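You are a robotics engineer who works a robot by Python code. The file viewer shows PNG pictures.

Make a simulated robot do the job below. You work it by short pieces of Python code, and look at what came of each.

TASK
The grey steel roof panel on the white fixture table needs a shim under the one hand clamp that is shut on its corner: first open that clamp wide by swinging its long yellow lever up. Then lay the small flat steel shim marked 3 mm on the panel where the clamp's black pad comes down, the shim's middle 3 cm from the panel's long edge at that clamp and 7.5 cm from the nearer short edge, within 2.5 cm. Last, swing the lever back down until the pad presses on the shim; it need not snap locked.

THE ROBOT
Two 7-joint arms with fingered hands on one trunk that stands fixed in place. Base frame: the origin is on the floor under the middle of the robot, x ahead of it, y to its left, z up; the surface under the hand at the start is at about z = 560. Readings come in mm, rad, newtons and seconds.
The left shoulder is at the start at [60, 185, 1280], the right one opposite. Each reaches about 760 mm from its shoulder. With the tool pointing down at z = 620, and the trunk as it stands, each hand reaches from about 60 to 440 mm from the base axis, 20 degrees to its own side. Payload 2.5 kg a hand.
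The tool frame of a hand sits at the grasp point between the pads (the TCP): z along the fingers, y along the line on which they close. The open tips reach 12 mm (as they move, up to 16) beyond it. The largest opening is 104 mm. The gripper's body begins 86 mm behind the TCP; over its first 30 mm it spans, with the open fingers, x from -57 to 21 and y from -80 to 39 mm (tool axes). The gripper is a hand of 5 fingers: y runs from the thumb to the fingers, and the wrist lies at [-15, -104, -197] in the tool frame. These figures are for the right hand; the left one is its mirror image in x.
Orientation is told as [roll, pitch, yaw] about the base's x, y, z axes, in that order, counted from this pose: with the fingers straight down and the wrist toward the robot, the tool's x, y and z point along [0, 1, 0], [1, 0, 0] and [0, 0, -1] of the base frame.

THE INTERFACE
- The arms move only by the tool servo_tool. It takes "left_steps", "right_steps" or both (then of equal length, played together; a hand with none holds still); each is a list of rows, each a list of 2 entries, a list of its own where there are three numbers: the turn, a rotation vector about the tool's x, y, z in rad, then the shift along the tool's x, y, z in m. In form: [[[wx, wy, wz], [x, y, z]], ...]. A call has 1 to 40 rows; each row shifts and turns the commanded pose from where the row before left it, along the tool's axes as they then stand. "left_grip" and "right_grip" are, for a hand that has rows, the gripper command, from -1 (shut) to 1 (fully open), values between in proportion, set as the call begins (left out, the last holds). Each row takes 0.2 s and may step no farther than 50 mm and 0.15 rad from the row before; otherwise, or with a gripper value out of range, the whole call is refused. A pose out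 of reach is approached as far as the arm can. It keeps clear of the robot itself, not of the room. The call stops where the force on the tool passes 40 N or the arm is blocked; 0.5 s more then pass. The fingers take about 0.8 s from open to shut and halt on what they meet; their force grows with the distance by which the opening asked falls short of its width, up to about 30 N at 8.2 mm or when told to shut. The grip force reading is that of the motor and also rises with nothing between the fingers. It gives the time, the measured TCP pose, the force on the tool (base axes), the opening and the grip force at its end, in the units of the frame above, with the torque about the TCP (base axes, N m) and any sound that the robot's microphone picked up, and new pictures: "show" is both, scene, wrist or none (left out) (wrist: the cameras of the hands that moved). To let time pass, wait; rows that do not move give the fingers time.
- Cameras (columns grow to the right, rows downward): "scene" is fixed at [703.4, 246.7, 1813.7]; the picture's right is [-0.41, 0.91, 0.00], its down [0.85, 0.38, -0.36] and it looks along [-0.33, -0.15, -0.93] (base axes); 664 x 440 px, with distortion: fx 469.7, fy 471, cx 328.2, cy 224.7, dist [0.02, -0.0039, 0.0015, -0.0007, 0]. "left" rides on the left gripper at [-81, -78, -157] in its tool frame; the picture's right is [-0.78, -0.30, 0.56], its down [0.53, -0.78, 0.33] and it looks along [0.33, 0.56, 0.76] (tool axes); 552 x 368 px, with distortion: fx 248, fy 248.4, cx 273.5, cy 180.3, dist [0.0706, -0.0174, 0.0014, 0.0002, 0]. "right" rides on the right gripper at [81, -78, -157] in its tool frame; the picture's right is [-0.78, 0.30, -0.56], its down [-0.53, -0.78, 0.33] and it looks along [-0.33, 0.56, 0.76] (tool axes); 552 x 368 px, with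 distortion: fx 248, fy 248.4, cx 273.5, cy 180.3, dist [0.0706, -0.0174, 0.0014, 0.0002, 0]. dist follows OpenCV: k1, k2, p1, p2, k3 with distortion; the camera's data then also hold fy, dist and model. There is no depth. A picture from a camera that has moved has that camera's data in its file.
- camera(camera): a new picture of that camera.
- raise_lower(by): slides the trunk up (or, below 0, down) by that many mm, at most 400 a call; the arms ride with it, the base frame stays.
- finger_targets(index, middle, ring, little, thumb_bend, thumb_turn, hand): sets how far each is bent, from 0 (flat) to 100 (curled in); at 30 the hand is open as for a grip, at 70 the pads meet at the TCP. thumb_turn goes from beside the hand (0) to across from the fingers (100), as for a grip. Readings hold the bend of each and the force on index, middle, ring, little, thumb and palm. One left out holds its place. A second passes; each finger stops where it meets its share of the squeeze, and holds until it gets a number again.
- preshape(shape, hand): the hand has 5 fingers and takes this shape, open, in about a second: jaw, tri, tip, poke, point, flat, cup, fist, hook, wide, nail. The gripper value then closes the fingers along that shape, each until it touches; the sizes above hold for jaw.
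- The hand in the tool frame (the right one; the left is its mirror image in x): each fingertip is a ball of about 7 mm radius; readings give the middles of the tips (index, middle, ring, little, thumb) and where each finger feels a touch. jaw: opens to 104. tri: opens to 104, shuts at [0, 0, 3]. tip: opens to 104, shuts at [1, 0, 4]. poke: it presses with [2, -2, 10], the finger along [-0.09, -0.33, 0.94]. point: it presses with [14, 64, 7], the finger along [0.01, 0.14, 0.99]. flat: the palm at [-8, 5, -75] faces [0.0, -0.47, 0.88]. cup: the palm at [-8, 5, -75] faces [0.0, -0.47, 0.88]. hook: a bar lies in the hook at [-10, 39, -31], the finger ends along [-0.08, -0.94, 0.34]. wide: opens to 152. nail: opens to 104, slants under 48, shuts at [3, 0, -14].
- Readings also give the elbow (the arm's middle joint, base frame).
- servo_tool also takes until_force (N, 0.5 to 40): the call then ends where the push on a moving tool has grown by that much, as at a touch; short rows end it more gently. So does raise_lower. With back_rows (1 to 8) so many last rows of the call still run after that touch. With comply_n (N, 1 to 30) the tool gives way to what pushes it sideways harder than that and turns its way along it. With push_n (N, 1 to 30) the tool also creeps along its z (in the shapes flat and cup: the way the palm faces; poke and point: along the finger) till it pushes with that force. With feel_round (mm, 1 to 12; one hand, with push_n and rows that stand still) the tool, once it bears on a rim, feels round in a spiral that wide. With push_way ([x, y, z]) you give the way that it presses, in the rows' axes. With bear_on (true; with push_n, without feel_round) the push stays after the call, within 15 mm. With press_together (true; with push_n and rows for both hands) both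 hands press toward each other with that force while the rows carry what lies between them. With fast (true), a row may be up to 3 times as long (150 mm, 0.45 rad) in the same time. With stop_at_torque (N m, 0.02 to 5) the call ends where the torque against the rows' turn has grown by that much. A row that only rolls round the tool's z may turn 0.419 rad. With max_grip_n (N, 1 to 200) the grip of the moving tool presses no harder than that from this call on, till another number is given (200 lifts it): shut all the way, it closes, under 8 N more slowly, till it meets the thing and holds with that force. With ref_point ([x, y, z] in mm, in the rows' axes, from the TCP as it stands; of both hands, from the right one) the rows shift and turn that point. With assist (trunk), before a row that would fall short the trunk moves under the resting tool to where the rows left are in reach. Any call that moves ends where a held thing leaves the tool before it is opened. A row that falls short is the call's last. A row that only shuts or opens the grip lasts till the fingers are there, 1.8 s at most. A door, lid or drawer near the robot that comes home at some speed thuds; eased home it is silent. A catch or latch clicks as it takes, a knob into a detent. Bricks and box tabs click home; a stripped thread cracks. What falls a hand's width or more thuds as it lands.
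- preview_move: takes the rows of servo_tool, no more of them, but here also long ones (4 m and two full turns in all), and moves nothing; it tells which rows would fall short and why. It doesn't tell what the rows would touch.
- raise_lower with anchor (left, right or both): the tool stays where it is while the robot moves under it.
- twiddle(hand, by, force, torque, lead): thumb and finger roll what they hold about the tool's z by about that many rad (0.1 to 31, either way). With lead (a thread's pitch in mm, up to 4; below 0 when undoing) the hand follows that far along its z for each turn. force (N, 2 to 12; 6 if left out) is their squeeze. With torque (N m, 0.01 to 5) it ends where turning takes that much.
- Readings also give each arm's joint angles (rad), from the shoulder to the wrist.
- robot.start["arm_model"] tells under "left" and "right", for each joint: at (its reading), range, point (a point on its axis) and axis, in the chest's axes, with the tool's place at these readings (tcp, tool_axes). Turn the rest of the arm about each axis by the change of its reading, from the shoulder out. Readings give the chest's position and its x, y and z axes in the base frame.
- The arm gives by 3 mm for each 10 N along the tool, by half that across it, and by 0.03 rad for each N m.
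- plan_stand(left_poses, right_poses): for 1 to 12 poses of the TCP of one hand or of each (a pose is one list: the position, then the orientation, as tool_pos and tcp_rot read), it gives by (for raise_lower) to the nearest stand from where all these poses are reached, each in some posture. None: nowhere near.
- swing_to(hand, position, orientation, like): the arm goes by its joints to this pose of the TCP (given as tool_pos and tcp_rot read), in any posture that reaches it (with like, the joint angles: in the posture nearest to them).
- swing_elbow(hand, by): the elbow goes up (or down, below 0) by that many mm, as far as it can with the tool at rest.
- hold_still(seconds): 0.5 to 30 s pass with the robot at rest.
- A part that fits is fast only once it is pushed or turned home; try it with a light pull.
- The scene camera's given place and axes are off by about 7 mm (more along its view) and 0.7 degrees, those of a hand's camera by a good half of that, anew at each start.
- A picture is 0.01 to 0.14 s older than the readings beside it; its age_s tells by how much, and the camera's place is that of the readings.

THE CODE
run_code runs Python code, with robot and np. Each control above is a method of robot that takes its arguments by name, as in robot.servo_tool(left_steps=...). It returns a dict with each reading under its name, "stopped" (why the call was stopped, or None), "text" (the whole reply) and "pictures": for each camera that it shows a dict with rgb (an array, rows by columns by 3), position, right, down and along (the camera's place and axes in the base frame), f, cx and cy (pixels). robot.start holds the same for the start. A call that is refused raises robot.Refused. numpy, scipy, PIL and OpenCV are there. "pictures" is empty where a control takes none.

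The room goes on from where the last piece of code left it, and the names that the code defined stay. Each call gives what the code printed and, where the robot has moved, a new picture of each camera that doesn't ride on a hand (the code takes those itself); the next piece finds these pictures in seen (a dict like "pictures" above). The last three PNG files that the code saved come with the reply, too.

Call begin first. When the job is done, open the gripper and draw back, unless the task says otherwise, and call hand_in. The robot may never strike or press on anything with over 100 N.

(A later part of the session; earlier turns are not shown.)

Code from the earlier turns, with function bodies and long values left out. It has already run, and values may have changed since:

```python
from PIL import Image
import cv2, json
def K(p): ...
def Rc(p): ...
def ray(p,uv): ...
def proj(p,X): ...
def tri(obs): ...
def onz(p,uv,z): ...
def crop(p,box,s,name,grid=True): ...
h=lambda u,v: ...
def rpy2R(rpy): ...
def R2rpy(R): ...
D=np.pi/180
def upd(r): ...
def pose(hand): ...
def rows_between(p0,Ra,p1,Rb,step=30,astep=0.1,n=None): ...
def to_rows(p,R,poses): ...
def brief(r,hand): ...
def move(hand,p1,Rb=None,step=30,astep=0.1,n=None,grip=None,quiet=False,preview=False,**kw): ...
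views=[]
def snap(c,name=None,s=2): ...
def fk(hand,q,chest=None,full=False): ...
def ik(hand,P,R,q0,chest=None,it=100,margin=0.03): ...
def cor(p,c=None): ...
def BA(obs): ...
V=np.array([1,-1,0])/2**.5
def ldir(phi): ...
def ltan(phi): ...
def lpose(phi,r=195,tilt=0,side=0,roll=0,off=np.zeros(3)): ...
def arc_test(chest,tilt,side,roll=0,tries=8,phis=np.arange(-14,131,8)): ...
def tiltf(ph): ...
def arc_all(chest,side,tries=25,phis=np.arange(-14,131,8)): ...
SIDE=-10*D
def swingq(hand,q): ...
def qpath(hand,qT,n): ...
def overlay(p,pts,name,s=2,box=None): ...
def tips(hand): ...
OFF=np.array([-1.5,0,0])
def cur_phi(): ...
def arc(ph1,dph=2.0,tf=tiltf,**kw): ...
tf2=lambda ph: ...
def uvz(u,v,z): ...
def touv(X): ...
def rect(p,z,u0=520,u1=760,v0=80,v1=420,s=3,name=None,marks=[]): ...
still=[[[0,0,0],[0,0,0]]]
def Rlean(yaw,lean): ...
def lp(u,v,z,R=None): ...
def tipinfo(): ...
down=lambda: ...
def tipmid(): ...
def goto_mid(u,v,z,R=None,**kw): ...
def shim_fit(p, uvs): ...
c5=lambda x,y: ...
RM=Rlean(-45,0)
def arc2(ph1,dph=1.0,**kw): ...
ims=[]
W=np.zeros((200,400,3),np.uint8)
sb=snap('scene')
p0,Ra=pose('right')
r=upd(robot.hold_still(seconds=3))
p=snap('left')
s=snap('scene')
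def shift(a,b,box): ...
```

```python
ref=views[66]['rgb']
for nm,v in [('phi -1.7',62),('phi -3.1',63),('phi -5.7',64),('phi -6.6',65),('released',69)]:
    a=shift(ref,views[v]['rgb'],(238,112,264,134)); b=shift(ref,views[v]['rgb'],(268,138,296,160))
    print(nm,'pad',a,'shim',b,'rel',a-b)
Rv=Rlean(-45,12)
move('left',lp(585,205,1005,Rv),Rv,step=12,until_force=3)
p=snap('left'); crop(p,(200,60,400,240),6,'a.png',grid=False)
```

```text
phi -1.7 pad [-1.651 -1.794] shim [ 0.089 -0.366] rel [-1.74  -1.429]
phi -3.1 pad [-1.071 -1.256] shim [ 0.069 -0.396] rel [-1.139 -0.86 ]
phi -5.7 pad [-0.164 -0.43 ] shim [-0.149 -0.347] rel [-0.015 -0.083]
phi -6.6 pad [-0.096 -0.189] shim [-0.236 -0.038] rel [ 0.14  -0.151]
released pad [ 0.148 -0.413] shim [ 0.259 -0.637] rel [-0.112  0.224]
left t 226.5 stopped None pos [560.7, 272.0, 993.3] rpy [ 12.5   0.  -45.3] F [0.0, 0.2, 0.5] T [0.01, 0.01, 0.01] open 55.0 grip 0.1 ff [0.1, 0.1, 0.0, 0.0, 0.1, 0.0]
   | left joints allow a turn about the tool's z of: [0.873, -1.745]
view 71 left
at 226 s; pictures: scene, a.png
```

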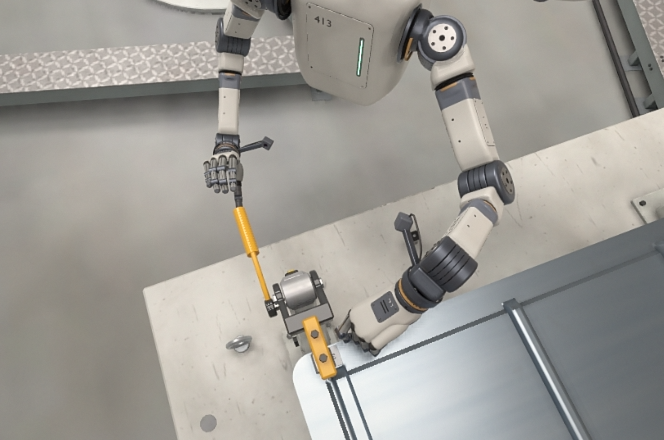

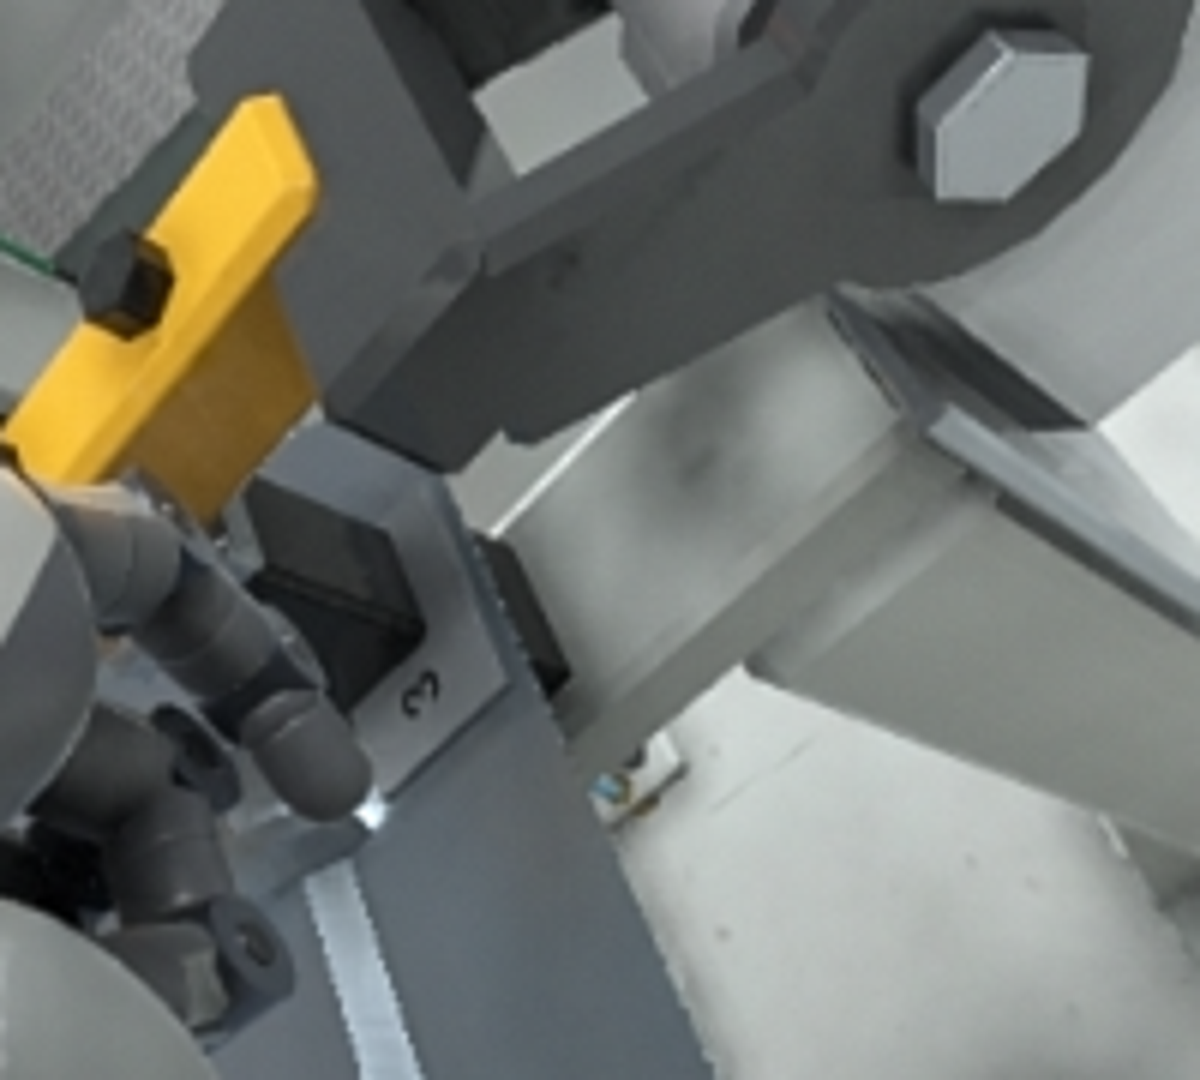

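```python
move('left',lp(595,120,1050,RM),RM,step=20)
move('left',[470,380,1150],Rlean(-35,0),step=25,grip=1)
r=upd(robot.preshape(shape='jaw',hand='left'))
p0,Ra=pose('right')
move('right',[370,-200,890],step=20,grip=1)
r=upd(robot.hold_still(seconds=3)); brief(r,'left'); brief(r,'right')
s=snap('scene','a.png'); p=snap('left','b.png')
print('arm',shift(views[70]['rgb'],s['rgb'],(300,315,340,382)),'lever',shift(views[70]['rgb'],s['rgb'],(236,225,270,280)),'panel corner vs start',shift(views[0]['rgb'],s['rgb'],(285,365,312,420)))
rect(s,953,u0=560,u1=660,v0=240,v1=370,s=8,name='c.png',marks=[(611,284)]);
```

```text
left t 227.9 stopped None pos [506.5, 337.2, 1037.4] rpy [  0.1   0.1 -44.8] F [-0.4, 0.4, -0.8] T [0.01, 0.02, -0.01] open 55.0 grip 0.1 ff [0.0, 0.0, 0.0, 0.0, 0.0, 0.0]
   | left joints allow a turn about the tool's z of: [0.524, -3.142]
left t 229.5 stopped None pos [469.7, 381.1, 1149.5] rpy [ -0.1   0.1 -34.9] F [0.0, 0.5, -0.3] T [-0.01, -0.02, -0.04] open 98.1 grip 0.0 ff [0.0, 0.0, 0.0, 0.1, 0.0, 0.1]
   | left joints allow a turn about the tool's z of: [0.349, -2.618]
right t 232.0 stopped None pos [370.7, -200.2, 889.6] rpy [ 74.8 -88.4 -39.4] F [0.1, 0.2, 0.9] T [-0.01, 0.04, -0.01] open 97.9 grip 0.0 ff [0.0, 0.0, 0.1, 0.0, 0.0, 0.0]
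   | right joints allow a turn about the tool's z of: [1.571, -2.793]
left t 235.1 stopped None pos [470.8, 379.4, 1148.5] rpy [ -0.2   0.1 -35. ] F [-0.1, -0.2, -1.2] T [0.0, 0.01, 0.0] open 97.7 grip 0.0 ff [0.1, 0.0, 0.0, 0.0, 0.0, 0.0]
right t 235.1 stopped None pos [371.0, -200.3, 889.8] rpy [ 77.  -88.4 -41.7] F [0.0, 0.6, -0.2] T [0.0, -0.02, -0.01] open 97.9 grip 0.0 ff [0.0, 0.1, 0.0, 0.1, 0.0, 0.0]
view 72 scene
view 73 left
arm [-0.056 -0.002] lever [0.172 0.125] panel corner vs start [0.07  0.271]
at 236 s; pictures: scene, a.png, b.png, c.png
```

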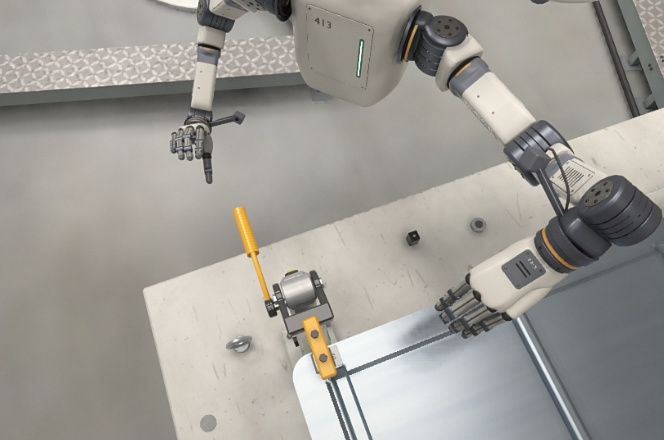

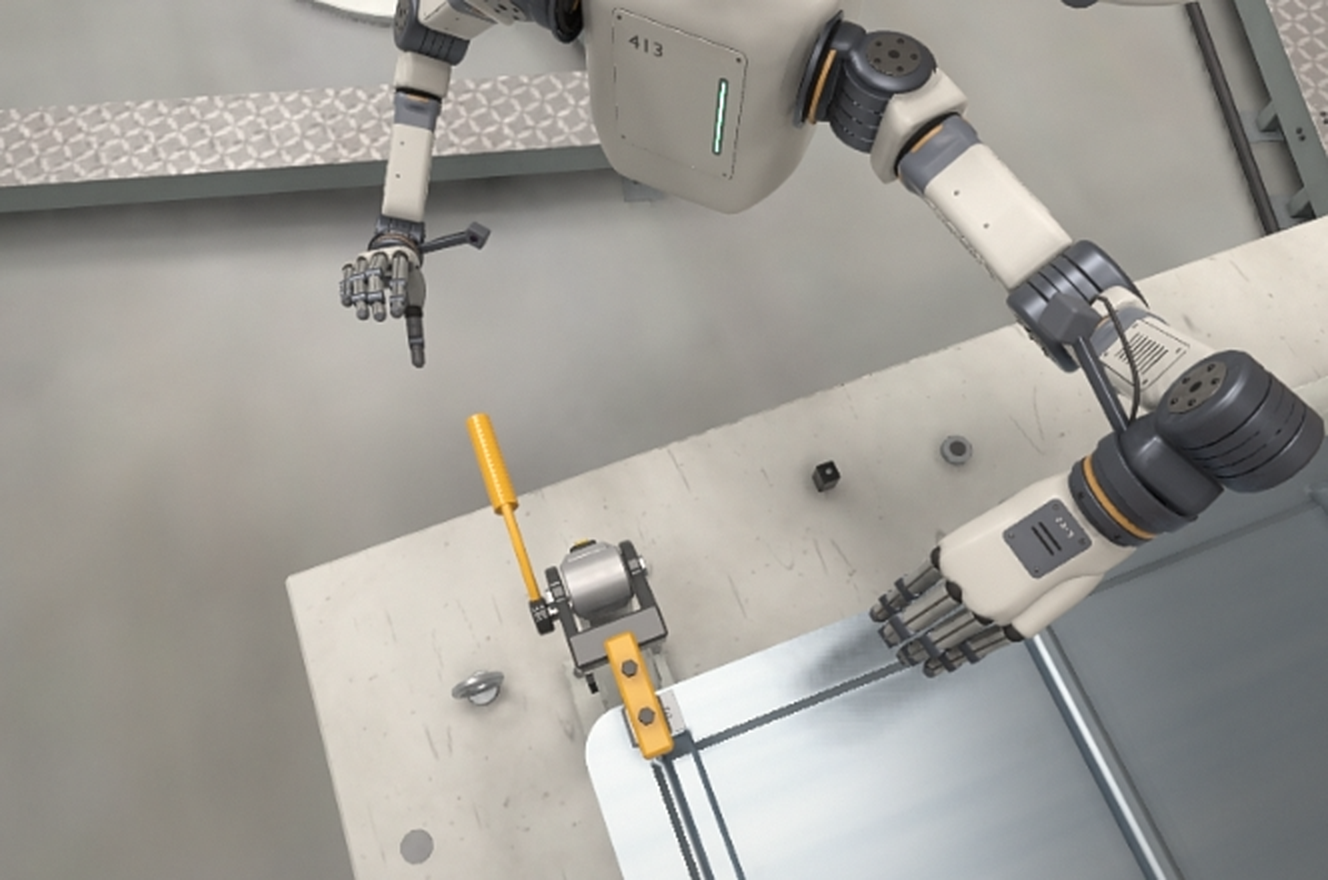

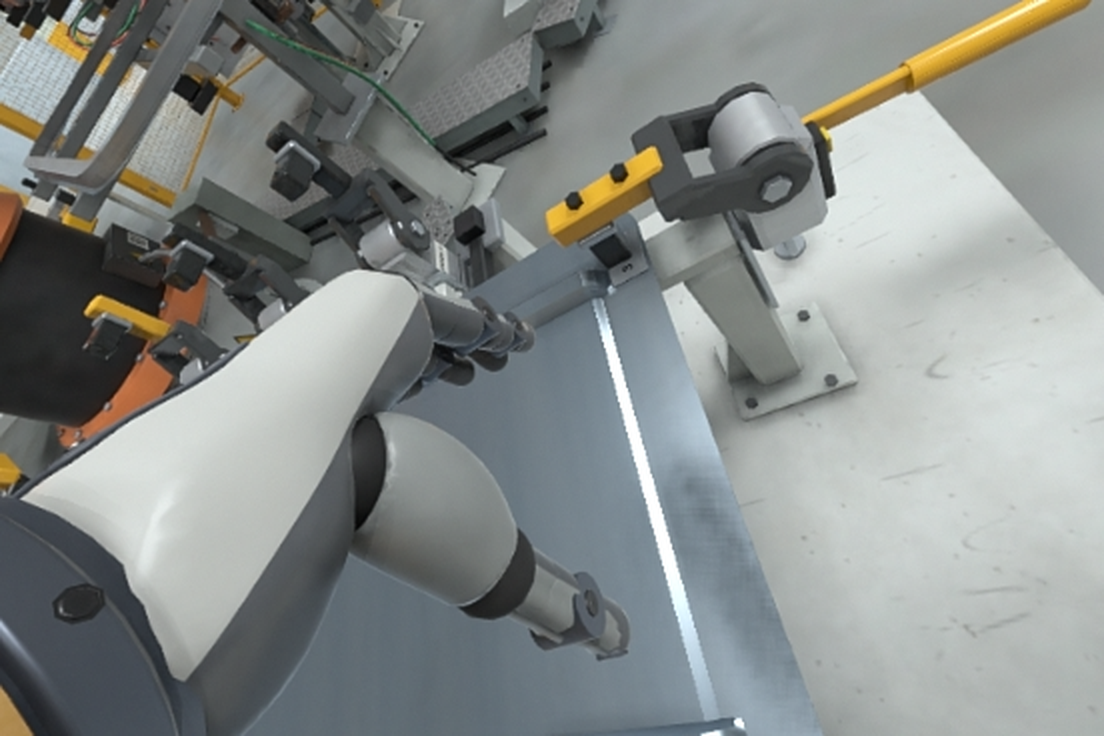

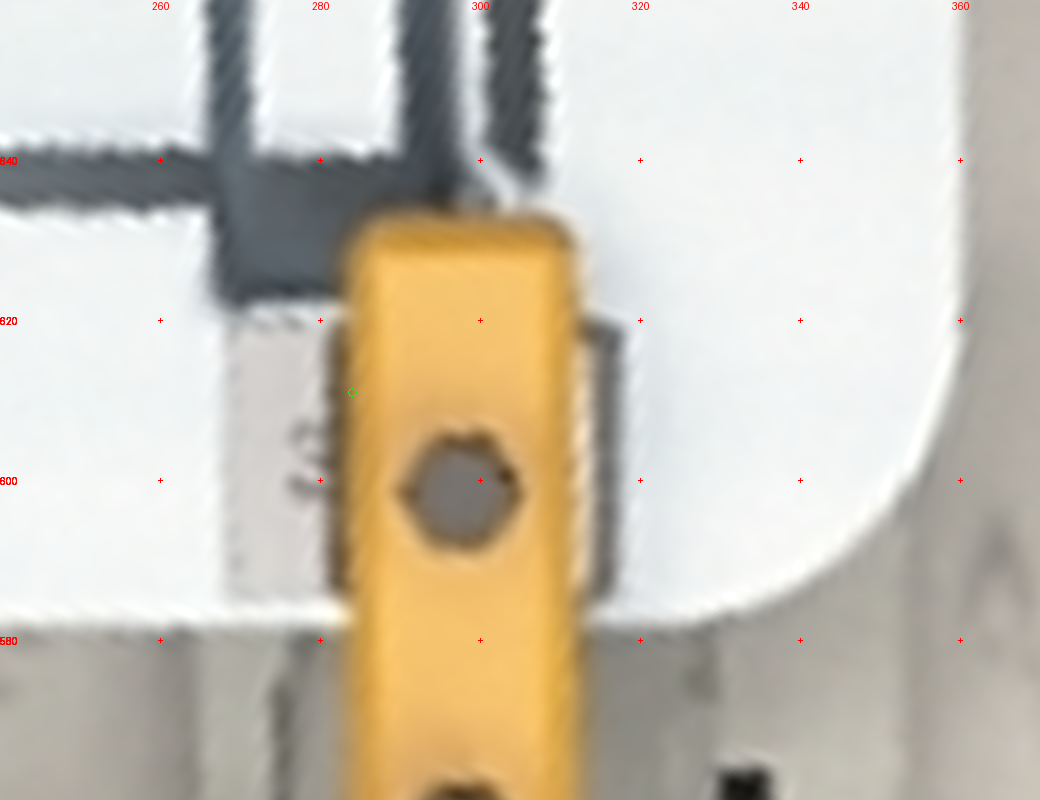

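Request:
hand_in()

```text
Handed in.
```

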